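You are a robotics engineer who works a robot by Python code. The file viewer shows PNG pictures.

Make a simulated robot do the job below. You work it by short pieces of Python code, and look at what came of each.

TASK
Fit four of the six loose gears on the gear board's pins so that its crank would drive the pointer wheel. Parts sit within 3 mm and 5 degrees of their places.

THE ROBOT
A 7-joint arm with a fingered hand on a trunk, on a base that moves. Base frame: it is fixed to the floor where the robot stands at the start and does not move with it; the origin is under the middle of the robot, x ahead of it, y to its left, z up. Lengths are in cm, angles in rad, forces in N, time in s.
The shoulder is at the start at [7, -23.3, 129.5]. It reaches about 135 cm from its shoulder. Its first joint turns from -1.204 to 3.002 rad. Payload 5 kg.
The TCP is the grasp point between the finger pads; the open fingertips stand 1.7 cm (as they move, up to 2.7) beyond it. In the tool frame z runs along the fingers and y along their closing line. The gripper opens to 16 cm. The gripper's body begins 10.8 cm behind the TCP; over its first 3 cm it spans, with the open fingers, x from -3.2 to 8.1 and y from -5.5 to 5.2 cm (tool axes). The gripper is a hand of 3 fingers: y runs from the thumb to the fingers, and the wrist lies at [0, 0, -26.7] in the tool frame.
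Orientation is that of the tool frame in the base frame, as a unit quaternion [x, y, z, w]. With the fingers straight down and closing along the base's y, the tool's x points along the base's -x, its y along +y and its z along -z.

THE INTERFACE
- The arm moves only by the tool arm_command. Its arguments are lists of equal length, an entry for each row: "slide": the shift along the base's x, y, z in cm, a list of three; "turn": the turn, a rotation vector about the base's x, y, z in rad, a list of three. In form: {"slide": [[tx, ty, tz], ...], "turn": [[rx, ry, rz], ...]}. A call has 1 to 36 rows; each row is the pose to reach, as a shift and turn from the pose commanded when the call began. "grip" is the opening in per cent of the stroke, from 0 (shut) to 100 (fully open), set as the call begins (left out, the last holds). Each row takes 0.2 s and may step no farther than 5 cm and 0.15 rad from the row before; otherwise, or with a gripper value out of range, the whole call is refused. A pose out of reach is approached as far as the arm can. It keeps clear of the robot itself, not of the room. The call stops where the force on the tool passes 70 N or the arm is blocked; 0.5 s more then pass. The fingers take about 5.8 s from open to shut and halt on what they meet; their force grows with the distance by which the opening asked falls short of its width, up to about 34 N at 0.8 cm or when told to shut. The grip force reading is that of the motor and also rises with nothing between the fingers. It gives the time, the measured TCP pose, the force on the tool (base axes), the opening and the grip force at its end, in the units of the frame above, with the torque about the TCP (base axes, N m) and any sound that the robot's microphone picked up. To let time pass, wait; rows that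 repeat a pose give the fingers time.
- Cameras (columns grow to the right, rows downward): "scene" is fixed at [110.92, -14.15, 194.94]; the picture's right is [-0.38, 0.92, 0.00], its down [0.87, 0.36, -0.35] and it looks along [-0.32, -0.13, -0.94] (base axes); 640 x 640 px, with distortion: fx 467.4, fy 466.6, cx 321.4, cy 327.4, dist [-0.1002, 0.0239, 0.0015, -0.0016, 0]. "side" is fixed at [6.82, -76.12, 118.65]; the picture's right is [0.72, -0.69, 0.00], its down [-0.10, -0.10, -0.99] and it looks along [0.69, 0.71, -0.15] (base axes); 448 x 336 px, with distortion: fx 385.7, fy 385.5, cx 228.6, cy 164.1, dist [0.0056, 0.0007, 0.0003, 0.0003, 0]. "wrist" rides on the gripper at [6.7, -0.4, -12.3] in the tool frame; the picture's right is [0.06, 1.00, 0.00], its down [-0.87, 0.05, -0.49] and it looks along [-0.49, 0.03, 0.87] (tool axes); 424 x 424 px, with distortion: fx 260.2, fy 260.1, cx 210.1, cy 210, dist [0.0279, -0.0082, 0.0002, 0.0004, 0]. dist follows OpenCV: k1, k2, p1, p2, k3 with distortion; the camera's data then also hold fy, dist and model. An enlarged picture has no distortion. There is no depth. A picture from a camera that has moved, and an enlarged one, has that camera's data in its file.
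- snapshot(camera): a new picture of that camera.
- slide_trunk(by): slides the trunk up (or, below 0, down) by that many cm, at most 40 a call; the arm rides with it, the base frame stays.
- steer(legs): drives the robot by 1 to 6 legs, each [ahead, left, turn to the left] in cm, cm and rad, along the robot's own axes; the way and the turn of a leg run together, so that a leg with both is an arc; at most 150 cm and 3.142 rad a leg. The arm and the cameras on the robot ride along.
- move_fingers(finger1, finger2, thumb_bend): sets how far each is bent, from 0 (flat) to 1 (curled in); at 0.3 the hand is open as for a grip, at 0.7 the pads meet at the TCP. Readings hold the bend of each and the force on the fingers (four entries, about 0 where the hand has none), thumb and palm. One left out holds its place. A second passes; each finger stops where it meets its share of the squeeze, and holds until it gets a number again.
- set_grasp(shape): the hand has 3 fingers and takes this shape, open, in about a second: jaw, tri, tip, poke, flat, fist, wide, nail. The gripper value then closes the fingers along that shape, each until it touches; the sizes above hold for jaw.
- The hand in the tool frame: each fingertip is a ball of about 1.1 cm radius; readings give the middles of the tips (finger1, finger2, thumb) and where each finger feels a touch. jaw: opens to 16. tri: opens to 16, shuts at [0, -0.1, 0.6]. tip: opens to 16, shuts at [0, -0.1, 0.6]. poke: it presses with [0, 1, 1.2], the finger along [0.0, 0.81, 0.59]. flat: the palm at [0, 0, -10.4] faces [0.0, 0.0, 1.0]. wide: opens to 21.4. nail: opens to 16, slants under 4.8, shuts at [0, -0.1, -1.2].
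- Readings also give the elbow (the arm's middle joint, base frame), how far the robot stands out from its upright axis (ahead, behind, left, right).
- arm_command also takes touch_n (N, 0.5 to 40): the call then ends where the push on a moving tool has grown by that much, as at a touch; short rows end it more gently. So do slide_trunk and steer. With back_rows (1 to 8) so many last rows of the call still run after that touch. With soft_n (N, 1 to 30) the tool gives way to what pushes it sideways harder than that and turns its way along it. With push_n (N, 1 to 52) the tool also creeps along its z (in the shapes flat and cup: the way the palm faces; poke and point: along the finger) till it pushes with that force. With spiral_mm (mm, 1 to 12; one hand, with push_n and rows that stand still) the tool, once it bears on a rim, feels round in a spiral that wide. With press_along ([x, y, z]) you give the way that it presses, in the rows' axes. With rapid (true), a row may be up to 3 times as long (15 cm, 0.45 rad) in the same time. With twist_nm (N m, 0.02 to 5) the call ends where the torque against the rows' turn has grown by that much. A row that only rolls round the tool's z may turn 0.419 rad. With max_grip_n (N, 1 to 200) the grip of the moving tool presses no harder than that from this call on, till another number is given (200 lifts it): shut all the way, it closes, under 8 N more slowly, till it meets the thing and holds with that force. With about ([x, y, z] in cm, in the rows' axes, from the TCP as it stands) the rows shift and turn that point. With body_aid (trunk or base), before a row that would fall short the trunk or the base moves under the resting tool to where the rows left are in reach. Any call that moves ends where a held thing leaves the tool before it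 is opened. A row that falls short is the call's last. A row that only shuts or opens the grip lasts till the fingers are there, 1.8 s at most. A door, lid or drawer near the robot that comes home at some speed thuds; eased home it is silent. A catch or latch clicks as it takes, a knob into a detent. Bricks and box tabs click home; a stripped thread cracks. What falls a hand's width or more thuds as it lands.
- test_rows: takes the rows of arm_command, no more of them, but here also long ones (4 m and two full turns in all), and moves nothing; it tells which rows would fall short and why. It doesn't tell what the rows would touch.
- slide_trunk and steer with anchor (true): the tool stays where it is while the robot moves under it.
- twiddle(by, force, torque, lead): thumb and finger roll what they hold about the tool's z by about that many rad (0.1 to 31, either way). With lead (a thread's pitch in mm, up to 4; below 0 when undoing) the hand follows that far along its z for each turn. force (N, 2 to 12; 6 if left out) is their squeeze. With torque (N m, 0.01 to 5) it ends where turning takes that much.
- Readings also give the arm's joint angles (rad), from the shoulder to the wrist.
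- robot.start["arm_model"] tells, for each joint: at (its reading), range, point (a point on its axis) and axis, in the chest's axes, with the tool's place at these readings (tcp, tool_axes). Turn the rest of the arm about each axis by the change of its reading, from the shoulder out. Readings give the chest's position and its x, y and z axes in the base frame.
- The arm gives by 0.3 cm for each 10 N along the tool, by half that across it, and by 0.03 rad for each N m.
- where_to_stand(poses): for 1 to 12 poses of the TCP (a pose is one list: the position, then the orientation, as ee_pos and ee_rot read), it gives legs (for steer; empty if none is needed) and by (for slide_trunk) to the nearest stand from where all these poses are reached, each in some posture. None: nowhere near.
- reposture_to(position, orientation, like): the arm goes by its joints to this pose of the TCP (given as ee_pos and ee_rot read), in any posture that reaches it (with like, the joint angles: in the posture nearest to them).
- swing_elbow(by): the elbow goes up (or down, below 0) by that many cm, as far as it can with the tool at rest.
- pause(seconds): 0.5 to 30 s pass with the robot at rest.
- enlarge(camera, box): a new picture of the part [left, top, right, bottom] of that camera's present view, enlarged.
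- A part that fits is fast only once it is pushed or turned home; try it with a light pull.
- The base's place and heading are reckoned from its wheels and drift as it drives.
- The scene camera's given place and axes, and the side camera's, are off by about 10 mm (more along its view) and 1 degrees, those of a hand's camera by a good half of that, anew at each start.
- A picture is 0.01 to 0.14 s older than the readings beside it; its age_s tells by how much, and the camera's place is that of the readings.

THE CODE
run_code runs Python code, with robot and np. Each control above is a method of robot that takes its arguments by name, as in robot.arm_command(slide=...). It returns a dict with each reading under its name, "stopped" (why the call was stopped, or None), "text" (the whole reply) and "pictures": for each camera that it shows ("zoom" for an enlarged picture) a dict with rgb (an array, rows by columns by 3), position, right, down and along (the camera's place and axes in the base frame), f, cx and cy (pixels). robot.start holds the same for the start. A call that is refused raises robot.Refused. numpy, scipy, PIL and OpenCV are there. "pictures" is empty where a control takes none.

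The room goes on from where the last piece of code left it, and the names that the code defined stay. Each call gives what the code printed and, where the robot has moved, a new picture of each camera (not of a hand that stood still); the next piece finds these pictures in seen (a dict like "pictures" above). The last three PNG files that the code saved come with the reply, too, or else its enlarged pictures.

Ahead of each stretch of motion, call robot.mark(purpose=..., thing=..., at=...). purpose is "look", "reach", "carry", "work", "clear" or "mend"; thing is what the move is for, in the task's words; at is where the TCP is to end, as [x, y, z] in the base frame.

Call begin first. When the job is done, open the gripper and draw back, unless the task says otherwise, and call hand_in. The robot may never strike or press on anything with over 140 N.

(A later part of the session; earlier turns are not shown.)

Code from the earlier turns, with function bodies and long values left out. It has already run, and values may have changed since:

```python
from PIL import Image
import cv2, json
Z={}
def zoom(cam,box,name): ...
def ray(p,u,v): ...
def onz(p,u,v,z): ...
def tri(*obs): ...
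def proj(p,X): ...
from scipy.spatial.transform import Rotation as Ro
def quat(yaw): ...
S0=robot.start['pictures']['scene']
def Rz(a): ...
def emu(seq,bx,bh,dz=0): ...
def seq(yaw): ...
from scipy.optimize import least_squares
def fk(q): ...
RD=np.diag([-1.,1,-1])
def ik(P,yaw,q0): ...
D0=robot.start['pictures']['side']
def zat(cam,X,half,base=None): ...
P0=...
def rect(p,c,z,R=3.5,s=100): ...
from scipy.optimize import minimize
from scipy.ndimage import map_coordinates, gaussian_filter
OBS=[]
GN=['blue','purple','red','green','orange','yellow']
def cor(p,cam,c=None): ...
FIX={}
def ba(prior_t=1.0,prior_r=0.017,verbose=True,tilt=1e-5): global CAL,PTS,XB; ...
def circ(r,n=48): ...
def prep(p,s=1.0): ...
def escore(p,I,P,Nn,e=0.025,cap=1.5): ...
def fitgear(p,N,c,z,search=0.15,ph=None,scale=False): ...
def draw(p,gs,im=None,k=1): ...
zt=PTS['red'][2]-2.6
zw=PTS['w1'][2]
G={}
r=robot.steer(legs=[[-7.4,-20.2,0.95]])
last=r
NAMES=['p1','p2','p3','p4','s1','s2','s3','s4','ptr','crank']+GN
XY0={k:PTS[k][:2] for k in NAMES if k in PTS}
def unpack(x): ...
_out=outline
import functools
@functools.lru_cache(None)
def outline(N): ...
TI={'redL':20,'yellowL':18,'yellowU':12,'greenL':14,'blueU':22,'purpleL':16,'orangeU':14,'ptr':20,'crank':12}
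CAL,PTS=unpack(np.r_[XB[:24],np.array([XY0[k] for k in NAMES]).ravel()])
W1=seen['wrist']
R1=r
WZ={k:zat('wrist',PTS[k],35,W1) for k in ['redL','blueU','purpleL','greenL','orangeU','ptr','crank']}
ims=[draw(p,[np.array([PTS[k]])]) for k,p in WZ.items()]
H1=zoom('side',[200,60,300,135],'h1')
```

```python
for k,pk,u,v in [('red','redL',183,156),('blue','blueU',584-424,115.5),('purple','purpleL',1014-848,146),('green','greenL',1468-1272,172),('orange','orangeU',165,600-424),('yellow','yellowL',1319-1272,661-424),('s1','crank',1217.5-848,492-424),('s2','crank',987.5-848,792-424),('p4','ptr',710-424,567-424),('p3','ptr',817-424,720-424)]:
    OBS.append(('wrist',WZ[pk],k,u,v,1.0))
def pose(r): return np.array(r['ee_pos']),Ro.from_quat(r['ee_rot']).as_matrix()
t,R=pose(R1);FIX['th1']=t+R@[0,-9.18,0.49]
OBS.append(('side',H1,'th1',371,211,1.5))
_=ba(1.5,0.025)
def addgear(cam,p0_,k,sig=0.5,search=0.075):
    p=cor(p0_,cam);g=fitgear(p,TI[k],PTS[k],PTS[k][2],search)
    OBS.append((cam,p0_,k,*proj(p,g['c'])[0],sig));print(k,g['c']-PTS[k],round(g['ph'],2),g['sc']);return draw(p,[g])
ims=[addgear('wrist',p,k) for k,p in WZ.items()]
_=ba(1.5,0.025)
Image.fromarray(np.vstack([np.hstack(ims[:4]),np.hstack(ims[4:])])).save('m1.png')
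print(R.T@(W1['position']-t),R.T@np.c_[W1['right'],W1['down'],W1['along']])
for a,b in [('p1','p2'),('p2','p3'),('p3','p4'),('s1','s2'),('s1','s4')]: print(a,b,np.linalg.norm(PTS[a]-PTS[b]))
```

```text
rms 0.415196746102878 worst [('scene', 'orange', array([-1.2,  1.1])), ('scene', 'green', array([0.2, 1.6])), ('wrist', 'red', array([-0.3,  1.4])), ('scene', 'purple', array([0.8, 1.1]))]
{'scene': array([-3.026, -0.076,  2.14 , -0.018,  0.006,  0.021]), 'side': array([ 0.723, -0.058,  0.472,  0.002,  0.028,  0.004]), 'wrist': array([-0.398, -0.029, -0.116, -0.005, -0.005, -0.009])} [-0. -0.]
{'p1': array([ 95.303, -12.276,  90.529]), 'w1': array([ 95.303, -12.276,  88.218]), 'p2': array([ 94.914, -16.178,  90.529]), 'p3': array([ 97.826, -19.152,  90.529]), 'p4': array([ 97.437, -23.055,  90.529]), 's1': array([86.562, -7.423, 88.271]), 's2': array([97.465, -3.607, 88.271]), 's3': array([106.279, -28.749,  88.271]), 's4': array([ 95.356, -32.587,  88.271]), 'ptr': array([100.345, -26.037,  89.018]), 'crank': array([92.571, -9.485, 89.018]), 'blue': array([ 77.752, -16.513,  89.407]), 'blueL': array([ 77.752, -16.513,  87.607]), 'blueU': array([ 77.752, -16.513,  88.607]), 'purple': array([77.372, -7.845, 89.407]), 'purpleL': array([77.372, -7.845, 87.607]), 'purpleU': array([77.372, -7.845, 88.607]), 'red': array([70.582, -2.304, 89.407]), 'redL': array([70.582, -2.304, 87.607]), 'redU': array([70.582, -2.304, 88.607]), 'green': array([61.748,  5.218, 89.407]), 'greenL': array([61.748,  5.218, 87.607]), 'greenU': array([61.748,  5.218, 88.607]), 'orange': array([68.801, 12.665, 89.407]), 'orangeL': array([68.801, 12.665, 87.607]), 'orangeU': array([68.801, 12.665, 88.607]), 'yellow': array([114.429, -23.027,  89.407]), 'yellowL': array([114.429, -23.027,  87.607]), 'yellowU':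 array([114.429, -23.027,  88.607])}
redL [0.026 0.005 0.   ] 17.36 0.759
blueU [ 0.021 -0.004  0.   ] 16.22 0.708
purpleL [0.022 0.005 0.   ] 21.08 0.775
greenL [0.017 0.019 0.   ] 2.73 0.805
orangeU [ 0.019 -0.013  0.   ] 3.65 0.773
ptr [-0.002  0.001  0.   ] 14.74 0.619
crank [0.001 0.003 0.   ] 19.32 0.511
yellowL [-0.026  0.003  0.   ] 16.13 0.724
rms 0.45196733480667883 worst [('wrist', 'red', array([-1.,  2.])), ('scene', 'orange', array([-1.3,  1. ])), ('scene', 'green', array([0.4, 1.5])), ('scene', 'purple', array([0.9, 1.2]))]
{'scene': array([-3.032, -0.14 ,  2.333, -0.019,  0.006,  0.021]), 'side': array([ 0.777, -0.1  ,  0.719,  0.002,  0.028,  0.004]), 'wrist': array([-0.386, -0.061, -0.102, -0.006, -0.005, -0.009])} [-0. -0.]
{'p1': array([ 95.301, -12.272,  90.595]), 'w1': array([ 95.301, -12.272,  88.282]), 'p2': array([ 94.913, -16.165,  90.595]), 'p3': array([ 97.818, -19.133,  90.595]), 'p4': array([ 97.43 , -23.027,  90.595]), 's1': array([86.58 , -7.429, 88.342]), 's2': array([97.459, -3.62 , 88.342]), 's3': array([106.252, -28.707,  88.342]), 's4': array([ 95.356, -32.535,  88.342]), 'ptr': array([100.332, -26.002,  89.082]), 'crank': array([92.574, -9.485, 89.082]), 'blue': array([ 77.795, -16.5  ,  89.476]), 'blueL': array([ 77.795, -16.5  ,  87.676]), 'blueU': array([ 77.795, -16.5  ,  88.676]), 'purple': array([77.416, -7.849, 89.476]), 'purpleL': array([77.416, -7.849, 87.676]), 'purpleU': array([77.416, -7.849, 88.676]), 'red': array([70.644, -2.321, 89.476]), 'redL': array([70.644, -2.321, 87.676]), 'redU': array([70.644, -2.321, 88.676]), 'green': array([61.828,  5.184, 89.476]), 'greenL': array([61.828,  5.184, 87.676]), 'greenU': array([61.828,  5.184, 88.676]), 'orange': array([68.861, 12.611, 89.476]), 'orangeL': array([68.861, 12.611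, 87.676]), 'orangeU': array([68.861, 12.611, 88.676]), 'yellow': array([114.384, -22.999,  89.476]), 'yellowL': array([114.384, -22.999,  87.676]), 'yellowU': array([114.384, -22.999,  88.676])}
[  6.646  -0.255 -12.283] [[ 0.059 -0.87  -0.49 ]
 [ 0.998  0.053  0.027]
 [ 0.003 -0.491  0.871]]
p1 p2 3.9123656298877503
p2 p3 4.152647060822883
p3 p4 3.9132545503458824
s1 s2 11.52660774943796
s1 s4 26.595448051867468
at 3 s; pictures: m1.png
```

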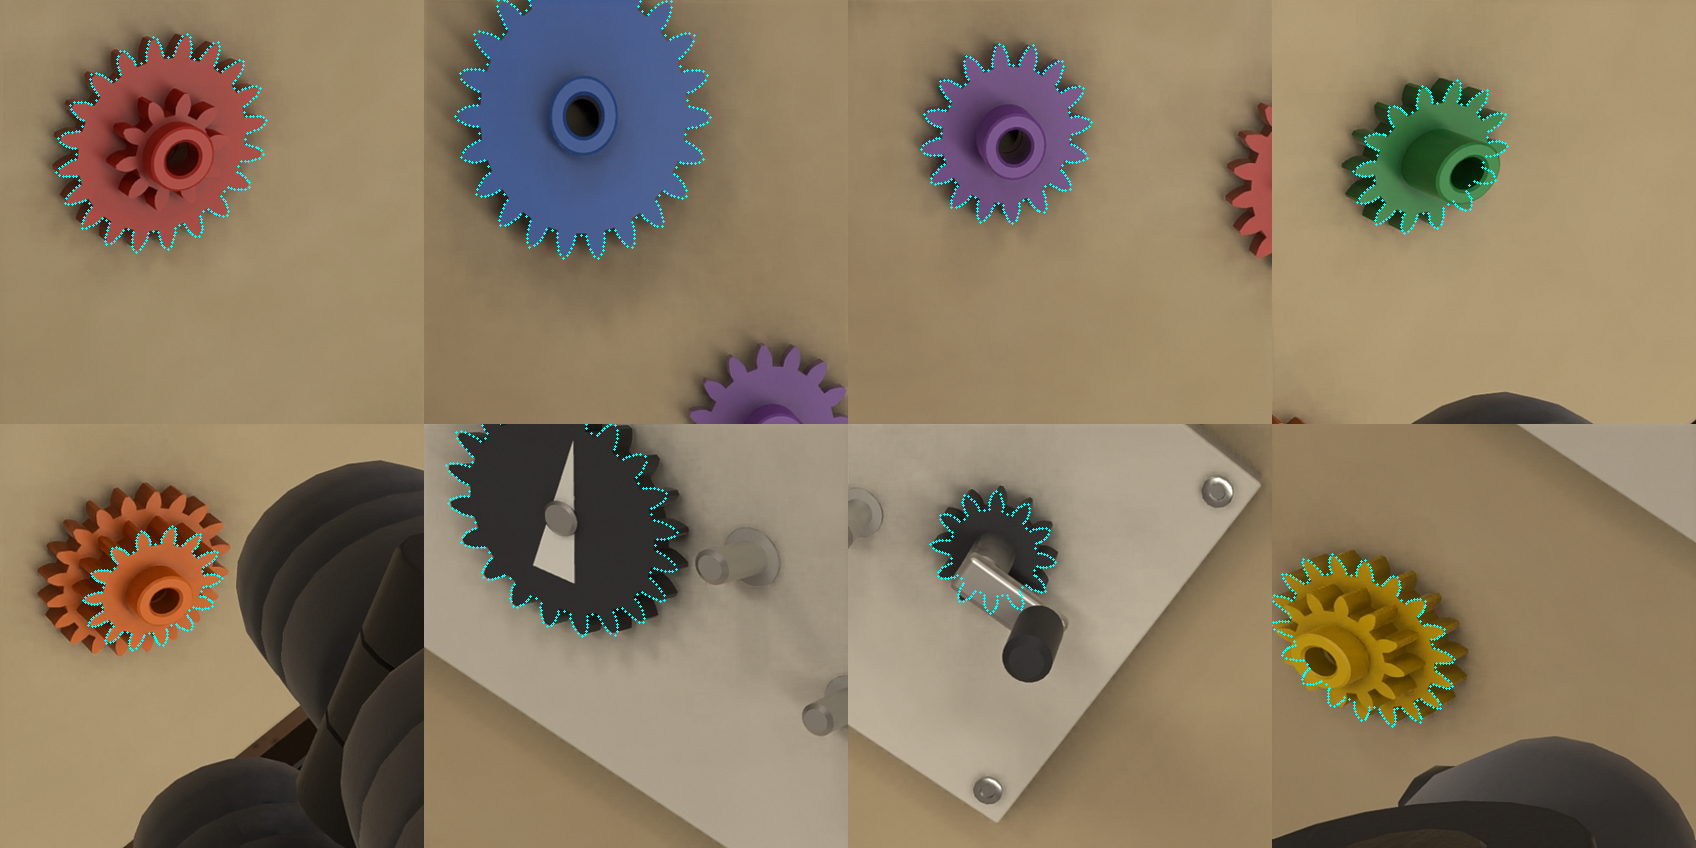

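```python
DIST=[('crank','p1',4),('p1','p2',4),('p2','p3',4.25),('p3','p4',4),('p4','ptr',4.25)]
def ba(prior_t=2.5,prior_r=0.03,verbose=True,tilt=1e-5,ds=0.01):
    global CAL,PTS,XB
    def f(x):
        cal,P=unpack(x);r=[];P.update(FIX)
        for cam,p,k,u,v,s in OBS:
            r+=list((proj(cor(p,cam,cal[cam]),P[k])[0]-[u,v])/s)
        for cam in cal:
            s=(0.5,0.008) if cam=='wrist' else (prior_t,prior_r)
            r+=list(cal[cam][:3]/s[0])+list(cal[cam][3:]/s[1])
        r+=list(x[22:24]/tilt)
        r+=[(np.linalg.norm((P[a]-P[b])[:2])-d)/ds for a,b,d in DIST]
        return np.array(r)
    x0=XB.copy();x0[22:24]=0
    s=least_squares(f,x0,loss='soft_l1',x_scale='jac');XB=s.x;CAL,PTS=unpack(s.x)
    r=f(s.x)[:2*len(OBS)].reshape(-1,2)
    if verbose:
        print('rms',np.sqrt((r**2).mean()),'worst',[(int(i),OBS[i][0],OBS[i][2],r[i].round(1)) for i in np.argsort(-np.linalg.norm(r,axis=1))[:4]])
        print(CAL,s.x[22:24]*1000);print({k:PTS[k] for k in ['p1','p2','p3','p4','w1','red','green','blue','yellow']})
        print('scale',np.mean([np.linalg.norm((PTS[a]-PTS[b])[:2])/d for a,b,d in DIST]))
    return r
_=ba()
def ang(a,b): d=PTS[b]-PTS[a];return np.degrees(np.arctan2(d[1],d[0]))
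def mesh(a,Na,tha,b,Nb):
    al=ang(a,b);return (al+180-(0.5-(al-tha)*Na/360)*360/Nb)%(360/Nb)
def phases():
    PH={}
    for k,N in list(TI.items())+[('redU',10)]:
        g=fitgear(cor(Z['s_'+k.rstrip('LU')],'scene'),N,PTS[k],PTS[k][2],0);PH[k]=round(g['ph'],2)
    return PH
PH=phases();print(PH)
rl=mesh('crank',12,PH['crank'],'p1',20);gl=mesh('ptr',20,PH['ptr'],'p4',14);yl=mesh('p4',14,gl,'p3',18)
print('red',rl,'green',gl,'yellow',yl)
for ru in [rl,rl+18]: print('redU',ru,'blue',mesh('p1',10,ru,'p2',22))
for j in range(3): yu=yl%10+10*j;print('yelU',yu,'blue',mesh('p3',12,yu,'p2',22))
print([ (a,b,round(ang(a,b),1)) for a,b,_ in DIST])
```

```text
rms 0.5360917972662061 worst [(41, 'wrist', 'red', array([-1.4,  1.9])), (26, 'scene', 'green', array([-0.2,  2.2])), (28, 'scene', 'orange', array([-1.6,  1.2])), (22, 'scene', 'purple', array([0.6, 1.6]))]
{'scene': array([-3.283, -0.055,  0.53 , -0.018,  0.007,  0.023]), 'side': array([ 0.249,  0.215, -1.287,  0.002,  0.029,  0.004]), 'wrist': array([-0.252,  0.15 , -0.326, -0.006, -0.006, -0.008])} [-0. -0.]
{'p1': array([ 95.625, -12.079,  89.945]), 'p2': array([ 95.215, -16.057,  89.945]), 'p3': array([ 98.182, -19.099,  89.945]), 'p4': array([ 97.777, -23.079,  89.945]), 'w1': array([ 95.625, -12.079,  87.609]), 'red': array([70.424, -1.851, 88.795]), 'green': array([61.423,  5.843, 88.795]), 'blue': array([ 77.706, -16.366,  88.795]), 'yellow': array([115.112, -23.083,  88.795])}
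scale 0.9997176898192395
{'redL': 17.25, 'yellowL': 15.8, 'yellowU': 5.87, 'greenL': 2.73, 'blueU': 16.1, 'purpleL': 20.97, 'orangeU': 3.52, 'ptr': 14.69, 'crank': 19.29, 'redU': 17.24}
red 14.273493747381536 green 9.10254542469103 yellow 12.595133851183448
redU 14.273493747381536 blue 9.50749749152519
redU 32.273493747381536 blue 1.3256793097070094
yelU 2.595133851183448 blue 1.5735962291546635
yelU 12.595133851183448 blue 12.482687138245531
yelU 22.595133851183448 blue 7.028141683700092
[('crank', 'p1', np.float64(-45.7)), ('p1', 'p2', np.float64(-95.9)), ('p2', 'p3', np.float64(-45.7)), ('p3', 'p4', np.float64(-95.8)), ('p4', 'ptr', np.float64(-45.8))]
at 3 s; pictures: none, as the robot has not moved
```

```python
def short(r):
    t,R=pose(r);E=Ro.from_matrix(R@RD).as_euler('xyz',degrees=True)
    print('t',r['time_s'],'pos',t,'rpy',E,'F',r['ft_force'],'T',r['torque'],'w',r['gripper_width'],'gf',r['gripper_force'],'ff',r['finger forces'],'tips',r['fingertips'],'stop',r['stopped'])
    ex={k:v for k,v in r.items() if k not in robot.start}
    if ex: print(ex)
def plan(way,yaw,n,rad=3.0,turn_win=(0,1)):
    t,R=pose(last);W=[t]+[np.array(w,float) for w in way];pts=[W[0]]
    for i in range(1,len(W)-1):
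        a,b=W[i-1]-W[i],W[i+1]-W[i];la,lb=np.linalg.norm(a),np.linalg.norm(b)
        A=W[i]+a/la*min(rad,la*(.6 if i==1 else .5));B=W[i]+b/lb*min(rad,lb*(.9 if i==len(W)-2 else .5))
        pts+=[(1-s)**2*A+2*s*(1-s)*W[i]+s*s*B for s in np.linspace(0,1,12)]
    pts=np.array(pts+[W[-1]]);L=np.r_[0,np.cumsum(np.linalg.norm(np.diff(pts,axis=0),axis=1))]
    s=(1-np.cos(np.pi*np.arange(1,n+1)/n))/2
    sl=np.array([np.interp(s*L[-1],L,pts[:,j]) for j in range(3)]).T-t
    rv=np.zeros(3) if yaw is None else Ro.from_matrix(Rz(np.radians(yaw))@RD@R.T).as_rotvec()
    st=np.clip((s-turn_win[0])/(turn_win[1]-turn_win[0]),0,1)
    return dict(slide=sl.tolist(),turn=(st[:,None]*rv).tolist())
def go(way,yaw,n,rad=3.0,turn_win=(0,1),**kw):
    global last
    rows=plan(way,yaw,n,rad,turn_win)
    tx=robot.test_rows(**rows)['text']
    if 'every row' not in tx: print(tx);return
    last=robot.arm_command(**rows,**kw);short(last);print(last['joint angles']);return last
yaw=125.2;ty=Rz(np.radians(yaw))@[0,1,0]
tgt=np.r_[PTS['red'][:2],94.5]-0.2*ty
robot.mark(purpose='reach',thing='red gear',at=tgt.tolist())
go([tgt+[0,0,6],tgt],yaw,20,rad=8,grip=32)
```

```text
t 8.0 pos [70.35 -1.76 94.6 ] rpy [ -0.46   -0.11  125.076] F [0.9, -0.3, 0.6] T [0.01, 0.0, -0.01] w 5.23 gf 0.0 ff [0.0, 0.0, 0.1, 0.1, 0.1, 0.0] tips [[1.42, 3.6, 0.63], [-1.49, 3.59, 0.59], [0.02, -3.69, 0.44]] stop None
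{"joints allow a turn about the tool's z of": [3.142, -2.793]}
[-0.586, 2.318, 0.194, 2.269, -0.796, 0.148, -0.182]
at 8 s; pictures: scene, wrist, side
```

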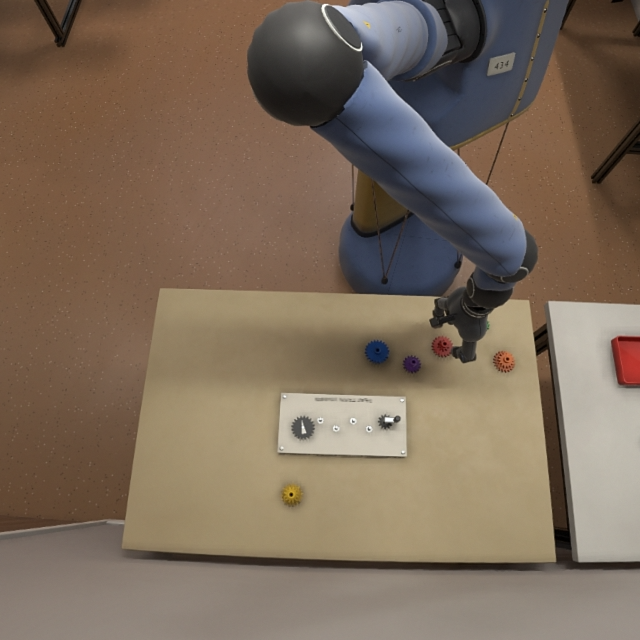

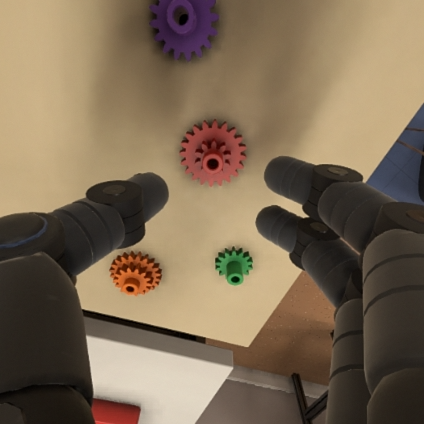

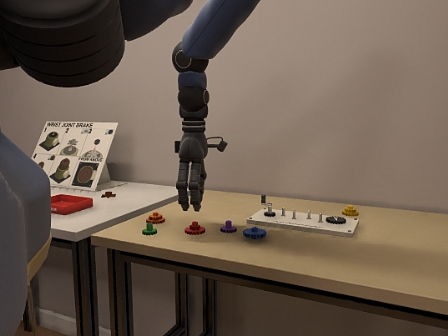

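```python
R2=last;W2=seen['wrist']
def wz(X,half,W):
    u,v=proj(cor(W,'wrist'),np.array(X))[0];u=np.clip(u,half,424-half);v=np.clip(v,half,424-half)
    return robot.enlarge(camera='wrist',box=[int(u-half),int(v-half),int(u+half),int(v+half)])['pictures']['zoom']
def fz(cam,X,half): return zat(cam,X,half,cor({'scene':S0,'side':D0}[cam],cam))
WZ2={k:wz(PTS[k],42,W2) for k in ['redL','purpleL','greenL','orangeU']}
ims=[addgear('wrist',p,k,1.0,0.45) for k,p in WZ2.items()]
_=ba(ds=0.1)
t,R=pose(R2);tips=t+np.array([[1.5,3.6,.6],[-1.5,3.6,.6],[0,-3.69,.48]])@R.T
def ball(p,c,r=1.1):
    d=c-p['position'];L=np.linalg.norm(d);d/=L;a=np.cross(d,[0,0.3,1]);a/=np.linalg.norm(a);b=np.cross(d,a)
    th=np.arange(60)*np.pi/30;rr=r*L/np.sqrt(L*L-r*r)
    return c+rr*(np.cos(th)[:,None]*a+np.sin(th)[:,None]*b)
TZ=[wz(x,42,W2) for x in tips]
for p,x in zip(TZ,tips): p=cor(p,'wrist');ims.append(draw(p,[ball(p,x)]))
p=cor(fz('scene',t,28),'scene');ims.append(cv2.resize(draw(p,[ball(p,x) for x in tips]),(424,424)))
Image.fromarray(np.vstack([np.hstack(ims[:4]),np.hstack(ims[4:])])).save('m1.png')
H2=fz('side',t-[0,0,2],32);p=cor(H2,'side');Image.fromarray(draw(p,[ball(p,x) for x in tips],k=2)).save('m2.png')
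```

```text
redL [0.06  0.309 0.   ] 17.33 0.877
purpleL [0.069 0.31  0.   ] 21.04 0.634
greenL [0.058 0.295 0.   ] 2.71 0.85
orangeU [0.035 0.325 0.   ] 3.71 0.842
rms 0.5430004743241543 worst [(41, 'wrist', 'red', array([-1.4,  2. ])), (26, 'scene', 'green', array([-0.2,  2.2])), (28, 'scene', 'orange', array([-1.5,  1.2])), (22, 'scene', 'purple', array([0.7, 1.7]))]
{'scene': array([-3.411, -0.381,  0.693, -0.019,  0.011,  0.032]), 'side': array([-0.839,  0.197, -1.172,  0.002,  0.039,  0.006]), 'wrist': array([-0.033,  0.1  , -0.332, -0.007, -0.011,  0.001])} [-0.  0.]
{'p1': array([ 95.46 , -12.128,  89.967]), 'p2': array([ 95.017, -16.101,  89.967]), 'p3': array([ 97.951, -19.169,  89.967]), 'p4': array([ 97.509, -23.143,  89.967]), 'w1': array([ 95.46 , -12.128,  87.63 ]), 'red': array([70.384, -1.668, 88.82 ]), 'green': array([61.464,  6.106, 88.82 ]), 'blue': array([ 77.52 , -16.241,  88.82 ]), 'yellow': array([114.832, -23.313,  88.82 ])}
scale 0.9987622066469639
at 8 s; pictures: m1.png, m2.png
```

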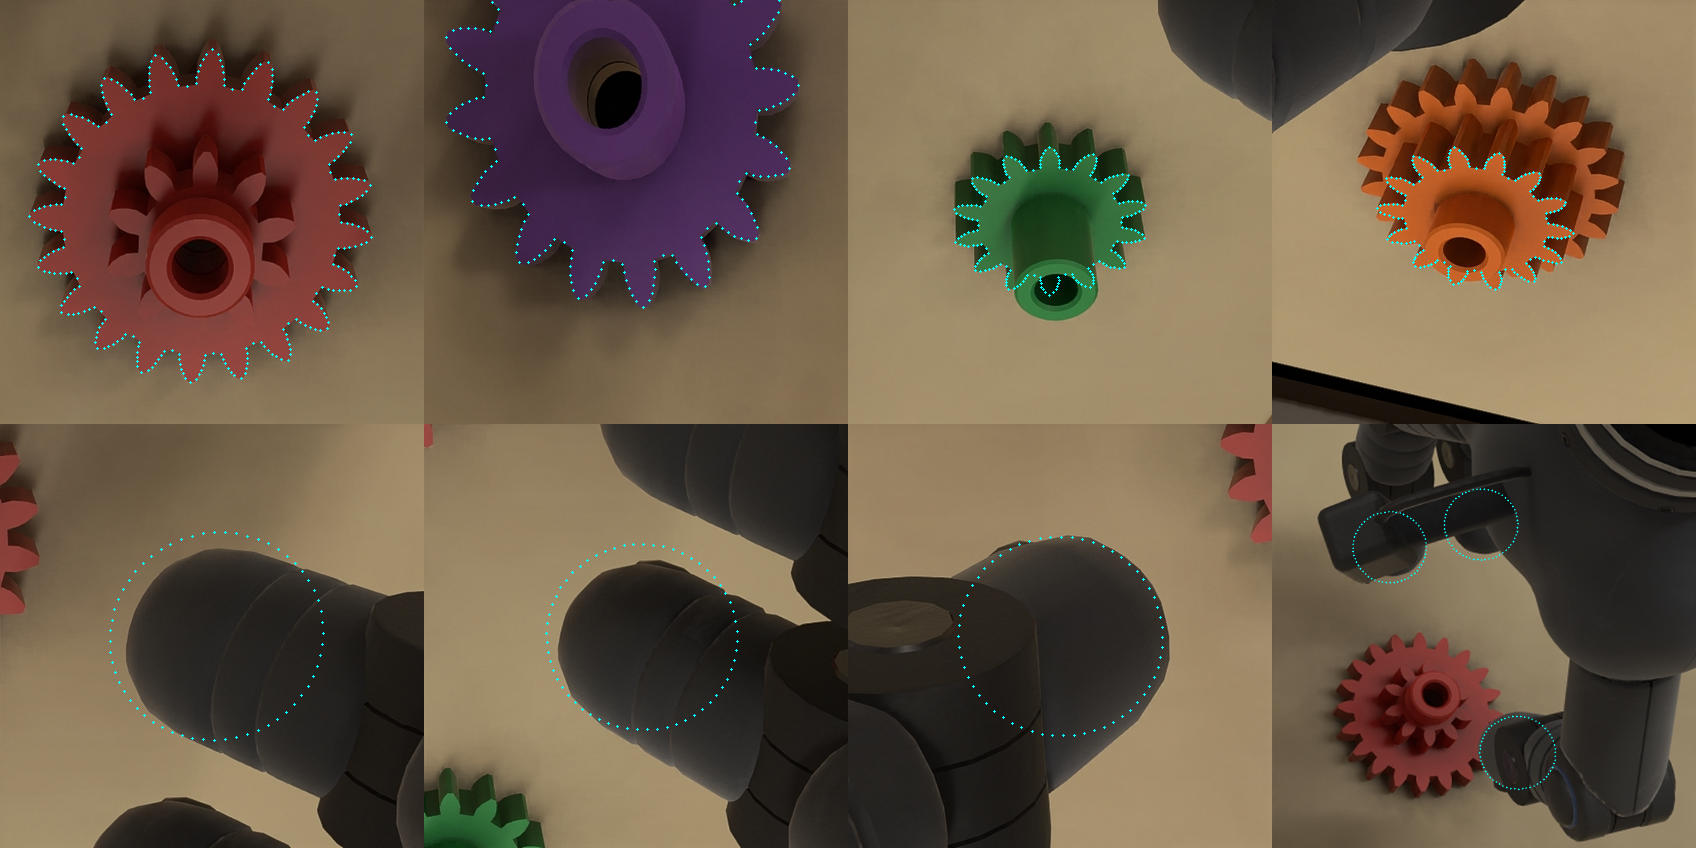

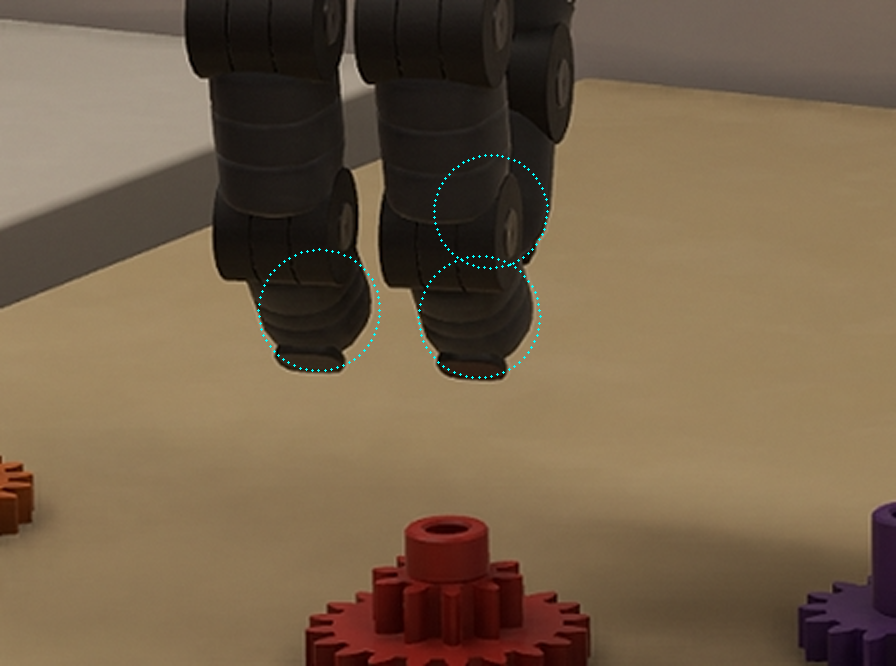

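```python
for i,(uv,p) in enumerate(zip([(226,223),(224,224),(214,215)],TZ)):
    FIX['t2_%d'%i]=tips[i];OBS.append(('wrist',p,'t2_%d'%i,*uv,4.))
OBS.append(('side',H2,'t2_0',475/2,309/2,2.));OBS.append(('side',H2,'t2_1',314/2,303/2,2.))
def fitcirc(p,c,rs=(0.5,0.73)):
    I=prep(p,1.0)
    def f(x): 
        P=np.vstack([circ(x[2])[0],circ(x[3])[0]]);Nn=np.vstack([circ(1)[1]]*2)
        return -escore(p,I,P+[x[0],x[1],c[2]],Nn,0.02,3)
    x=np.r_[c[:2],rs];s=minimize(f,x,method='Nelder-Mead',options=dict(initial_simplex=np.vstack([x,x+0.02*np.eye(4)]),xatol=1e-3));return np.r_[s.x[:2],c[2]],s.x[2:]
for k,pk in [('red','redL'),('green','greenL'),('orange','orangeU'),('purple','purpleL')]:
    p=cor(WZ2[pk],'wrist');OBS.append(('wrist',WZ2[pk],k,*proj(p,PTS[k]+[0,0,.05])[0],1.5))
for i,(cam,p0_,k,u,v,s) in enumerate(OBS):
    if k in GN and cam!='side':
        p=cor(p0_,cam);c,rs=fitcirc(p,onz(p,u,v,PTS[k][2]));uv=proj(p,c)[0];print(cam,k,uv-[u,v],rs);OBS[i]=(cam,p0_,k,*uv,s)
HL,HU=1.8,0.8
def unpack(x):
    cal={'scene':x[:6],'side':x[6:12],'wrist':x[12:18]}
    zp,zs,zg,zw=x[18:22];PTS={}
    tx,ty=x[22:24];HL,HU,HC=x[-3:]
    for i,k in enumerate(NAMES):
        xy=x[24+2*i:26+2*i];dz=tx*(xy[0]-93)+ty*(xy[1]+15)
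        PTS[k]=np.r_[xy,dz+(zg if k in GN else zw+HC if k in('ptr','crank') else zp if k[0]=='p' else zs)]
        if k in('p1','p2','p3','p4'): PTS['w'+k[1]]=np.r_[xy,zw+dz]
        if k in GN: PTS[k+'L']=PTS[k]-[0,0,HL];PTS[k+'U']=PTS[k]-[0,0,HU]
    return cal,PTS
XB=np.r_[XB,1.8,.8,.8]
_=ba(ds=0.01,tilt=0.003);print(XB[-3:])
```

```text
scene blue [-0.107 -1.271] [0.485 0.738]
scene purple [1.994 0.691] [0.482 0.736]
scene red [0.558 0.094] [0.484 0.736]
scene green [2.292 0.643] [0.481 0.743]
scene orange [0.269 0.414] [0.483 0.735]
scene yellow [-0.551  1.554] [0.492 0.738]
wrist red [-1.062  2.649] [0.418 0.74 ]
wrist blue [-0.836  0.049] [0.489 0.739]
wrist purple [0.279 0.762] [0.417 0.739]
wrist green [1.095 1.707] [0.479 0.745]
wrist orange [-0.892  0.2  ] [0.417 0.762]
wrist yellow [1.372 0.097] [0.417 0.788]
wrist red [-0.053  0.763] [0.491 0.741]
wrist green [0.789 1.688] [0.486 0.745]
wrist orange [-0.049  2.499] [0.486 0.743]
wrist purple [-0.957 -0.685] [0.492 0.743]
rms 0.40782011731093215 worst [(51, 'side', 'th1', array([ 0.8, -1.9])), (45, 'wrist', 'orange', array([1.1, 1. ])), (66, 'wrist', 't2_2', array([0.3, 1.3])), (50, 'wrist', 'p3', array([-1.1,  0.6]))]
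{'scene': array([-3.507, -0.449,  0.817, -0.021,  0.012,  0.028]), 'side': array([-0.419,  0.346, -1.162,  0.002,  0.035,  0.008]), 'wrist': array([-0.133, -0.051, -0.165, -0.011, -0.008, -0.002])} [-1.558  2.098]
{'p1': array([ 95.539, -12.011,  89.778]), 'p2': array([ 95.108, -15.987,  89.771]), 'p3': array([ 98.054, -19.05 ,  89.76 ]), 'p4': array([ 97.624, -23.027,  89.752]), 'w1': array([ 95.539, -12.011,  87.383]), 'red': array([70.414, -1.628, 88.702]), 'green': array([61.463,  6.118, 88.732]), 'blue': array([ 77.6 , -16.19,  88.66]), 'yellow': array([114.976, -23.135,  88.587])}
scale 0.9998798740431774
[1.88  0.877 0.81 ]
at 8 s; pictures: none, as the robot has not moved
```

```python
tgt=np.r_[PTS['red'][:2],PTS['redL'][2]+1.73]-0.2*ty
robot.mark(purpose='reach',thing='red gear',at=tgt.tolist())
go([tgt],125.0,8)
SPEC={'red':[(20,0,.8),(10,.8,1.8)],'yellow':[(18,0,.8),(12,.8,1.8)],'green':[(14,0,.8)],'blue':[(22,.9,1.8)]};HT=2.69
def model(k):
    P=[];Nn=[]
    for N,a,b in SPEC[k]: p,n=outline(N);P.append(p+[0,0,b]);Nn.append(n)
    for r_ in(.488,.741): p,n=circ(r_,60);P.append(p+[0,0,HT]);Nn.append(n)
    return np.vstack(P),np.vstack(Nn)
def fit6(p,k,c,Rg,free=(0,1,2,3,4,5),coarse=True):
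    P,Nn=model(k);free=list(free)
    def T_(y):
        x=np.zeros(6);x[free]=y;return c+x[:3],cv2.Rodrigues(x[3:]/2)[0]@Rg
    def f(y,I,e):
        cc,R=T_(y);return -escore(p,I,P@R.T+cc,Nn@R.T,e)
    ppc=p['f']/((c-p['position'])@p['along']);y=np.zeros(len(free))
    for e,st in ([(0.08,0.12),(0.04,0.05)] if coarse else [])+[(0.02,0.03),(0.014,0.02),(0.014,0.01)]:
        I=prep(p,max(0.8,e*ppc*0.6))
        s=minimize(f,y,args=(I,e),method='Nelder-Mead',options=dict(initial_simplex=np.vstack([y,y+st*np.eye(len(y))]),xatol=5e-4,fatol=1e-5,maxfev=900));y=s.x
    cc,R=T_(y);return cc,R,-s.fun
def eul(R): return Ro.from_matrix(R).as_euler('xyz',degrees=True)
def look(k,c,Rg,half=62,free=(0,1,2,3,4,5)):
    W=robot.snapshot(camera='wrist')['pictures']['wrist']
    p0_=wz(c+[0,0,1.2],half,W);p=cor(p0_,'wrist');cc,R,s=fit6(p,k,c,Rg,free)
    t,Rt=pose(last)
    print(k,'base',cc,'rpy',eul(R),'score',round(s,3),'in tool',Rt.T@(cc-t))
    Image.fromarray(draw(p,[model(k)[0]@R.T+cc],k=2)).save('w.png')
    return cc,R,p0_
cr,Rr,pw=look('red',PTS['red']-[0,0,HT],Rz(np.radians(17)))
H=fz('side',PTS['red'],26);Image.fromarray(cv2.resize(H['rgb'],None,fx=2,fy=2,interpolation=cv2.INTER_CUBIC)).save('m2.png')
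```

```text
t 9.8 pos [70.68 -1.66 88.55] rpy [  0.207  -0.15  124.974] F [-0.1, 0.3, -0.6] T [0.01, 0.0, -0.02] w 5.23 gf 0.1 ff [0.1, 0.0, 0.0, 0.0, 0.0, 0.1] tips [[1.42, 3.6, 0.63], [-1.49, 3.59, 0.59], [0.02, -3.69, 0.44]] stop None
{"joints allow a turn about the tool's z of": [3.142, -2.793]}
[-0.726, 2.318, 0.208, 2.231, -0.745, 0.073, -0.194]
red base [70.553 -1.616 86.007] rpy [ 0.067  0.131 17.047] score 0.739 in tool [-0.102  0.07   2.543]
at 10 s; pictures: scene, wrist, side, w.png, m2.png
```

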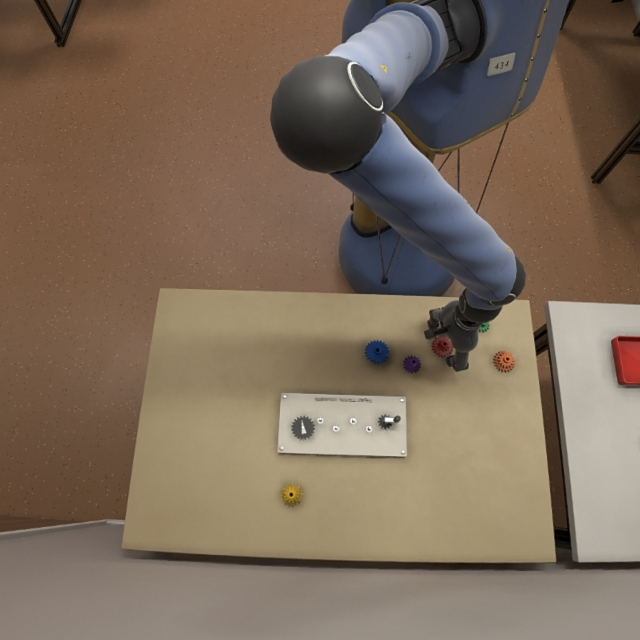

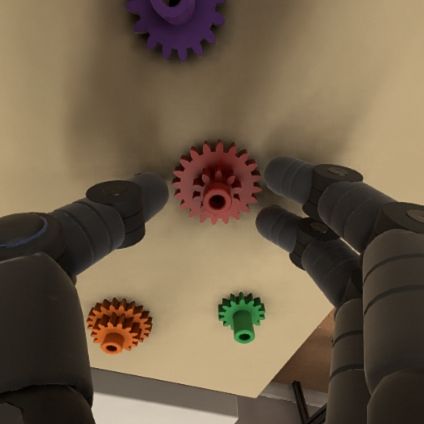

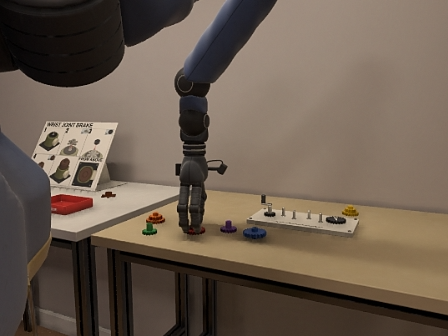

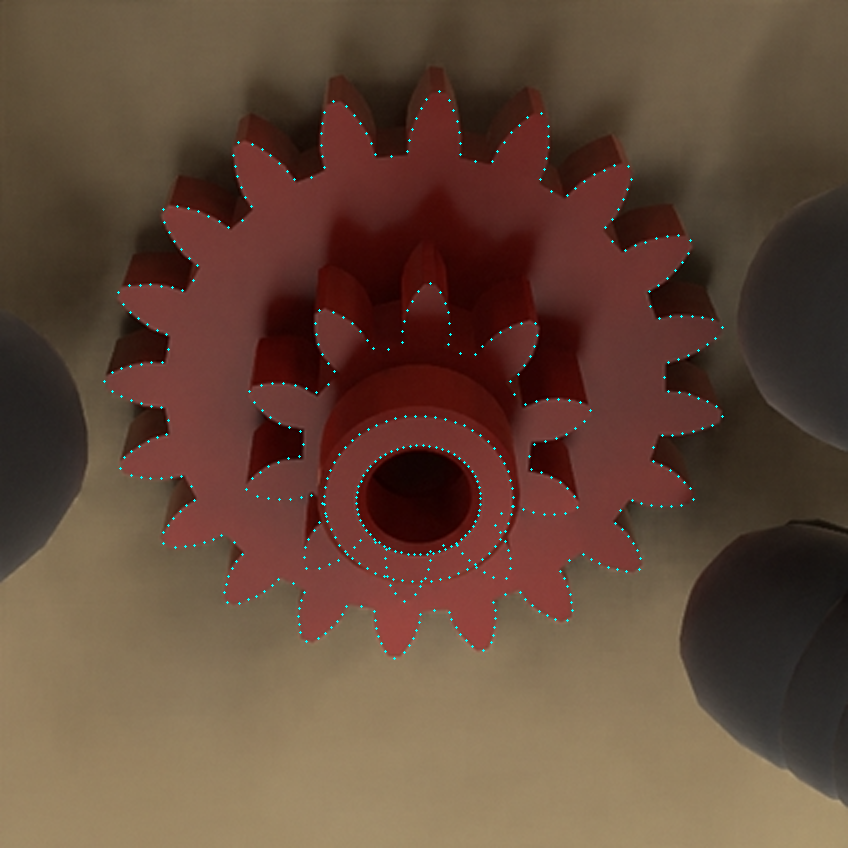

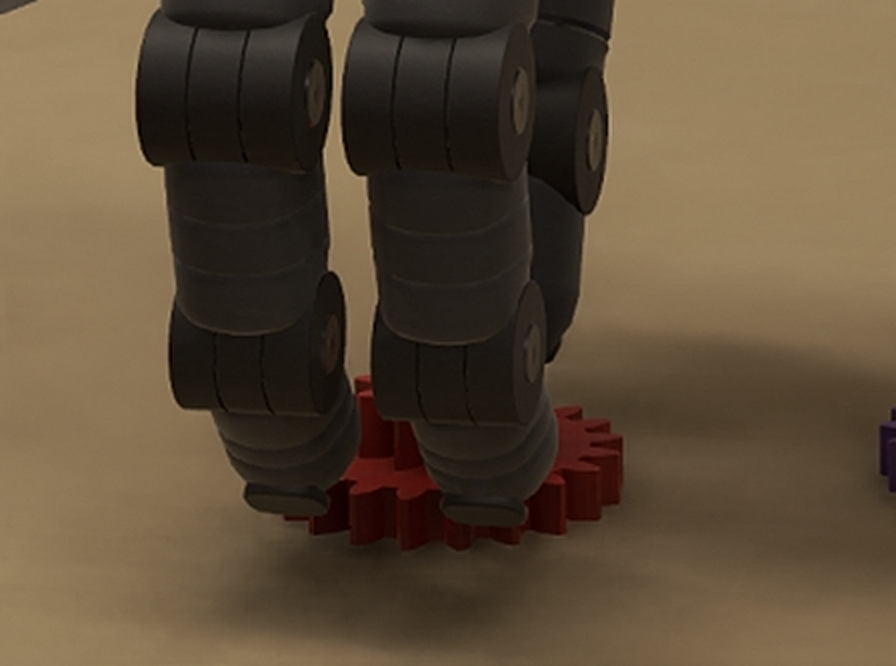

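```python
def rows(d,n,hold=0,rv=(0,0,0),**kw):
    global last
    s=np.r_[np.arange(1,n+1)/n,np.ones(hold)][:,None]
    last=robot.arm_command(slide=(s*np.array(d,float)).tolist(),turn=(s*np.array(rv,float)).tolist(),**kw);short(last);return last
t,R=pose(last);d=R@[-0.10,-0.11,0.03]
robot.mark(purpose='reach',thing='red gear',at=(t+d).tolist())
rows(d,1,7,grip=0,max_grip_n=12)
cr,Rr,pw=look('red',cr,Rr)
print(last['text'])
```

```text
t 11.6 pos [70.67 -1.54 88.54] rpy [  0.207  -0.15  124.974] F [0.2, 0.6, 0.9] T [-0.02, 0.02, 0.01] w 2.66 gf 12.1 ff [5.1, 5.9, 0.0, 0.1, 10.9, 0.0] tips [[1.42, 2.72, 0.6], [-1.48, 2.27, 0.64], [-0.03, -2.58, 0.46]] stop None
{'mean force': [0.08, -0.01, 0.7], 'touch': [[0.95, 2.53, 1.83], [-1.49, 2.15, 1.93], [0.01, -2.54, 1.71]], "joints allow a turn about the tool's z of": [3.142, -2.793]}
red base [70.736 -1.563 85.904] rpy [ 0.103  0.1   17.572] score 0.593 in tool [ 0.064 -0.05   2.635]
time_s: 11.6
ee_pos: [70.67, -1.54, 88.54]
ee_rot: [0.887, -0.462, -0.002, 0.001]
ft_force: [0.2, 0.6, 0.9]
mean force: [0.08, -0.01, 0.7]
torque: [-0.02, 0.02, 0.01]
gripper_width: 2.66
gripper_force: 12.1
shape: jaw
bend: [0.62, 0.63, 0.64]
finger forces: [5.1, 5.9, 0.0, 0.1, 10.9, 0.0]
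fingertips: [[1.42, 2.72, 0.6], [-1.48, 2.27, 0.64], [-0.03, -2.58, 0.46]]
touch: [[0.95, 2.53, 1.83], [-1.49, 2.15, 1.93], [0.01, -2.54, 1.71]]
joint angles: [-0.73, 2.318, 0.208, 2.229, -0.744, 0.072, -0.194]
elbow: [75.54, -30.2, 155.9]
joints allow a turn about the tool's z of: [3.142, -2.793]
trunk travel left (down, up): [-68.5, 25.5]
robot x, y, heading: [2.99, -20.98, 0.936]
stands out: [63.7, 28.0, 28.0, 74.9]
chest position: [3.78, -20.91, 129.44]
chest axes: [[0.593, 0.8052, -0.0034], [-0.8052, 0.593, 0.0049], [0.006, -0.0002, 1.0]]
at 12 s; pictures: scene, wrist, side, w.png
```

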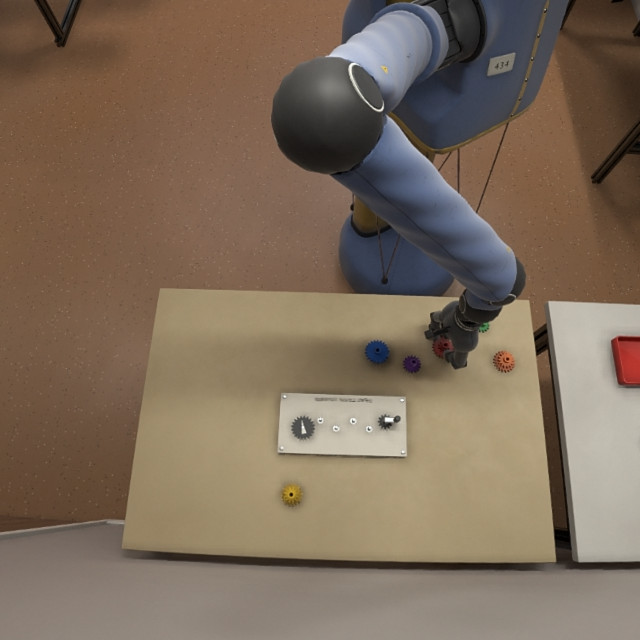

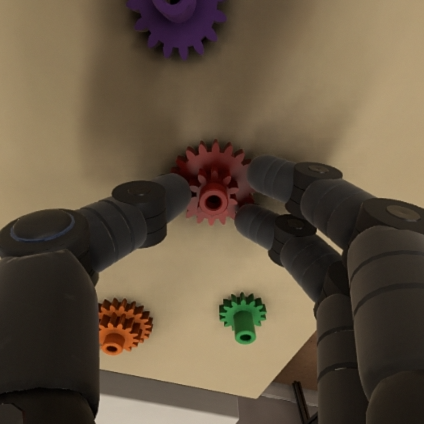

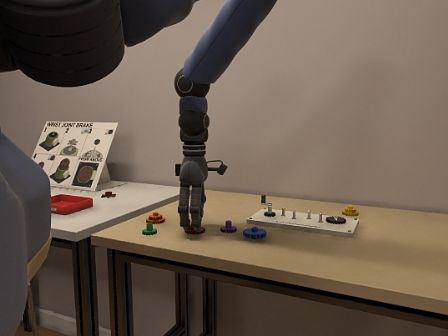

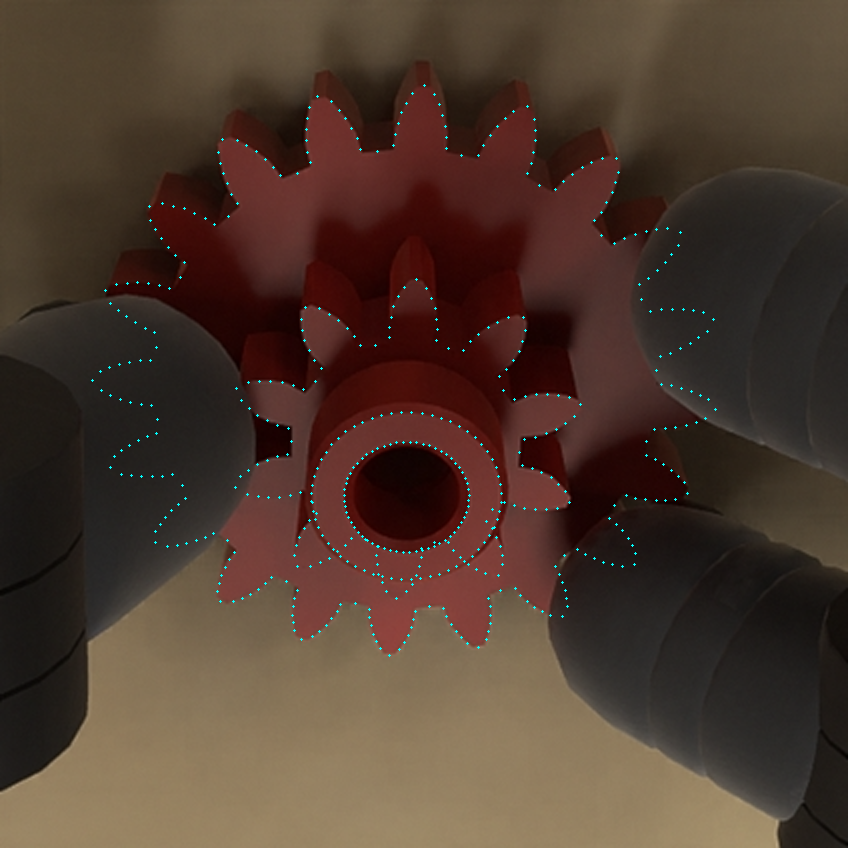

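```python
t,R=pose(last)
robot.mark(purpose='carry',thing='red gear',at=(t+[0,0,1]).tolist())
rows([0,0,1.0],4)
print(last.get('touch'))
cr,Rr,pw=look('red',cr+[0,0,1.05],Rr)
```

```text
t 12.7 pos [70.55 -1.34 89.7 ] rpy [  0.207  -0.15  124.974] F [-0.2, 0.2, -0.6] T [-0.01, -0.02, 0.0] w 2.67 gf 12.1 ff [5.7, 6.6, 0.0, 0.0, 11.9, 0.0] tips [[1.42, 2.72, 0.6], [-1.52, 2.42, 0.67], [-0.03, -2.58, 0.46]] stop None
{'touch': [[0.95, 2.54, 1.84], [-1.39, 2.23, 1.84], [0.03, -2.59, 1.77]], "joints allow a turn about the tool's z of": [3.142, -2.793]}
[[0.95, 2.54, 1.84], [-1.39, 2.23, 1.84], [0.03, -2.59, 1.77]]
red base [70.757 -1.374 87.096] rpy [ 7.348  2.867 17.863] score 0.327 in tool [ 0.154 -0.16   2.603]
at 13 s; pictures: scene, wrist, side, w.png
```

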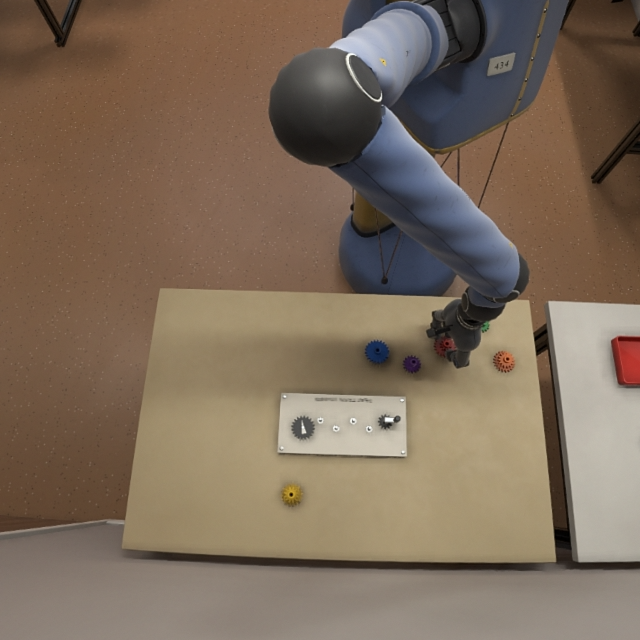

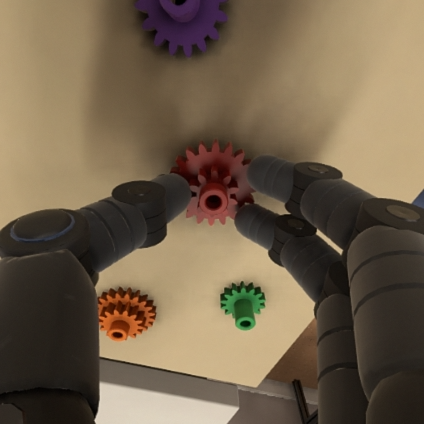

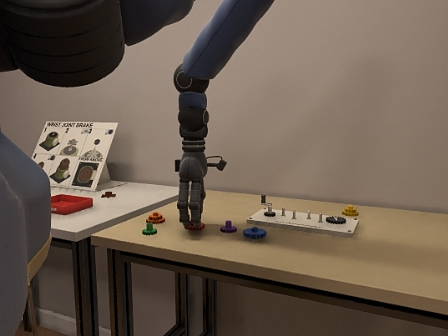

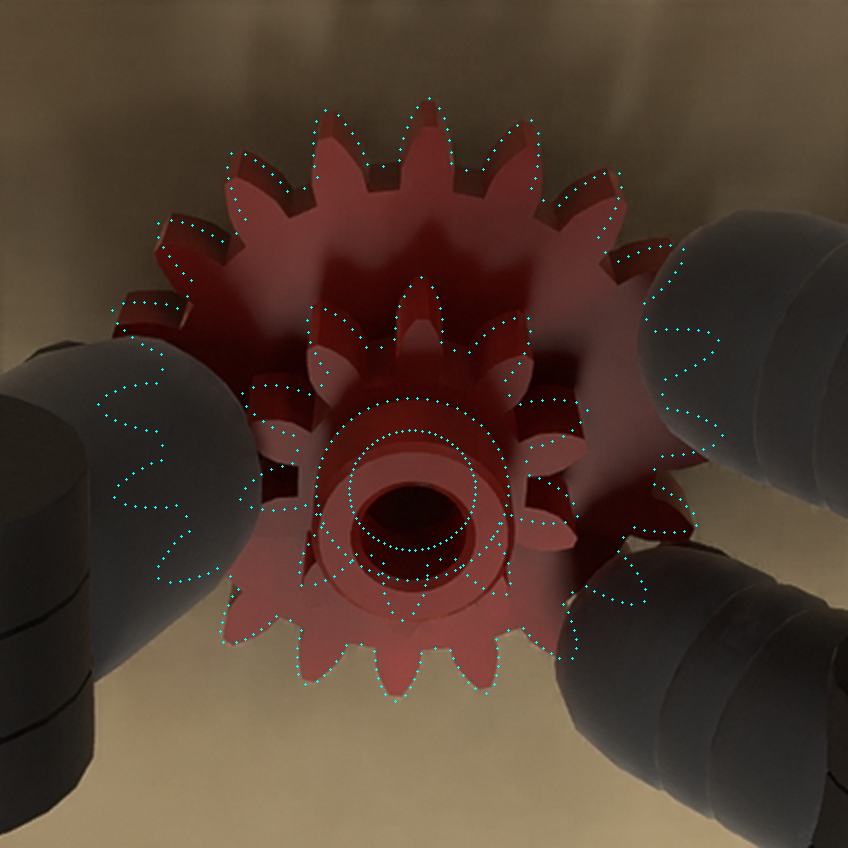

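```python
def inhand(k,ct,Rt_,half=62):
    W=robot.snapshot(camera='wrist')['pictures']['wrist'];t,R=pose(last)
    p0_=wz(t+R@[0,0,1.3],half,W);p=cor(p0_,'wrist');cc,Rg,s=fit6(p,k,t+R@ct,R@Rt_)
    print(k,'base',cc,'rpy',eul(Rg),'score',round(s,3),'in tool',R.T@(cc-t),eul(RD@R.T@Rg))
    Image.fromarray(draw(p,[model(k)[0]@Rg.T+cc],k=2)).save('w.png')
    return R.T@(cc-t),R.T@Rg
t,R=pose(last)
ct,Rt=inhand('red',np.array([0.03,-0.05,2.58]),R.T@Rz(np.radians(17.5)))
W=seen['wrist']
for k in ['greenL','orangeU','purpleL']:
    p=cor(wz(PTS[k],42,W),'wrist');g=fitgear(p,TI[k],PTS[k],PTS[k][2],0.3);print(k,g['c']-PTS[k],g['sc'])
p=cor(fz('scene',t,24),'scene');cc,Rg,s=fit6(p,'red',t+R@ct,R@Rt,(0,1,5));print('scene',cc,eul(Rg),s)
a=draw(p,[model('red')[0]@Rg.T+cc])
p=cor(fz('side',t-[0,0,1],26),'side');b=draw(p,[model('red')[0]@Rg.T+cc],k=2)
Image.fromarray(np.hstack([a,b[:640]])).save('m1.png')
print(last['text'])
```

```text
red base [70.735 -1.352 87.125] rpy [ 0.424  0.176 17.642] score 0.607 in tool [ 0.123 -0.154  2.574] [   0.342   -0.067 -107.332]
greenL [ 0.118 -0.141  0.   ] 0.841
orangeU [ 0.092 -0.166  0.   ] 0.857
purpleL [ 0.13  -0.066  0.   ] 0.503
scene [70.939 -1.392 87.125] [ 0.424  0.176 17.18 ] 0.31297887145837733
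time_s: 12.7
ee_pos: [70.55, -1.34, 89.7]
ee_rot: [0.887, -0.462, -0.002, 0.001]
ft_force: [-0.2, 0.2, -0.6]
torque: [-0.01, -0.02, 0.0]
gripper_width: 2.67
gripper_force: 12.1
shape: jaw
bend: [0.62, 0.63, 0.64]
finger forces: [5.7, 6.6, 0.0, 0.0, 11.9, 0.0]
fingertips: [[1.42, 2.72, 0.6], [-1.52, 2.42, 0.67], [-0.03, -2.58, 0.46]]
touch: [[0.95, 2.54, 1.84], [-1.39, 2.23, 1.84], [0.03, -2.59, 1.77]]
joint angles: [-0.707, 2.321, 0.209, 2.232, -0.752, 0.089, -0.19]
elbow: [75.15, -30.75, 156.49]
joints allow a turn about the tool's z of: [3.142, -2.793]
trunk travel left (down, up): [-68.5, 25.5]
robot x, y, heading: [2.99, -20.98, 0.936]
stands out: [63.8, 28.0, 28.0, 74.8]
chest position: [3.78, -20.93, 129.44]
chest axes: [[0.593, 0.8052, -0.0033], [-0.8052, 0.593, 0.005], [0.006, -0.0003, 1.0]]
at 13 s; pictures: w.png, m1.png
```

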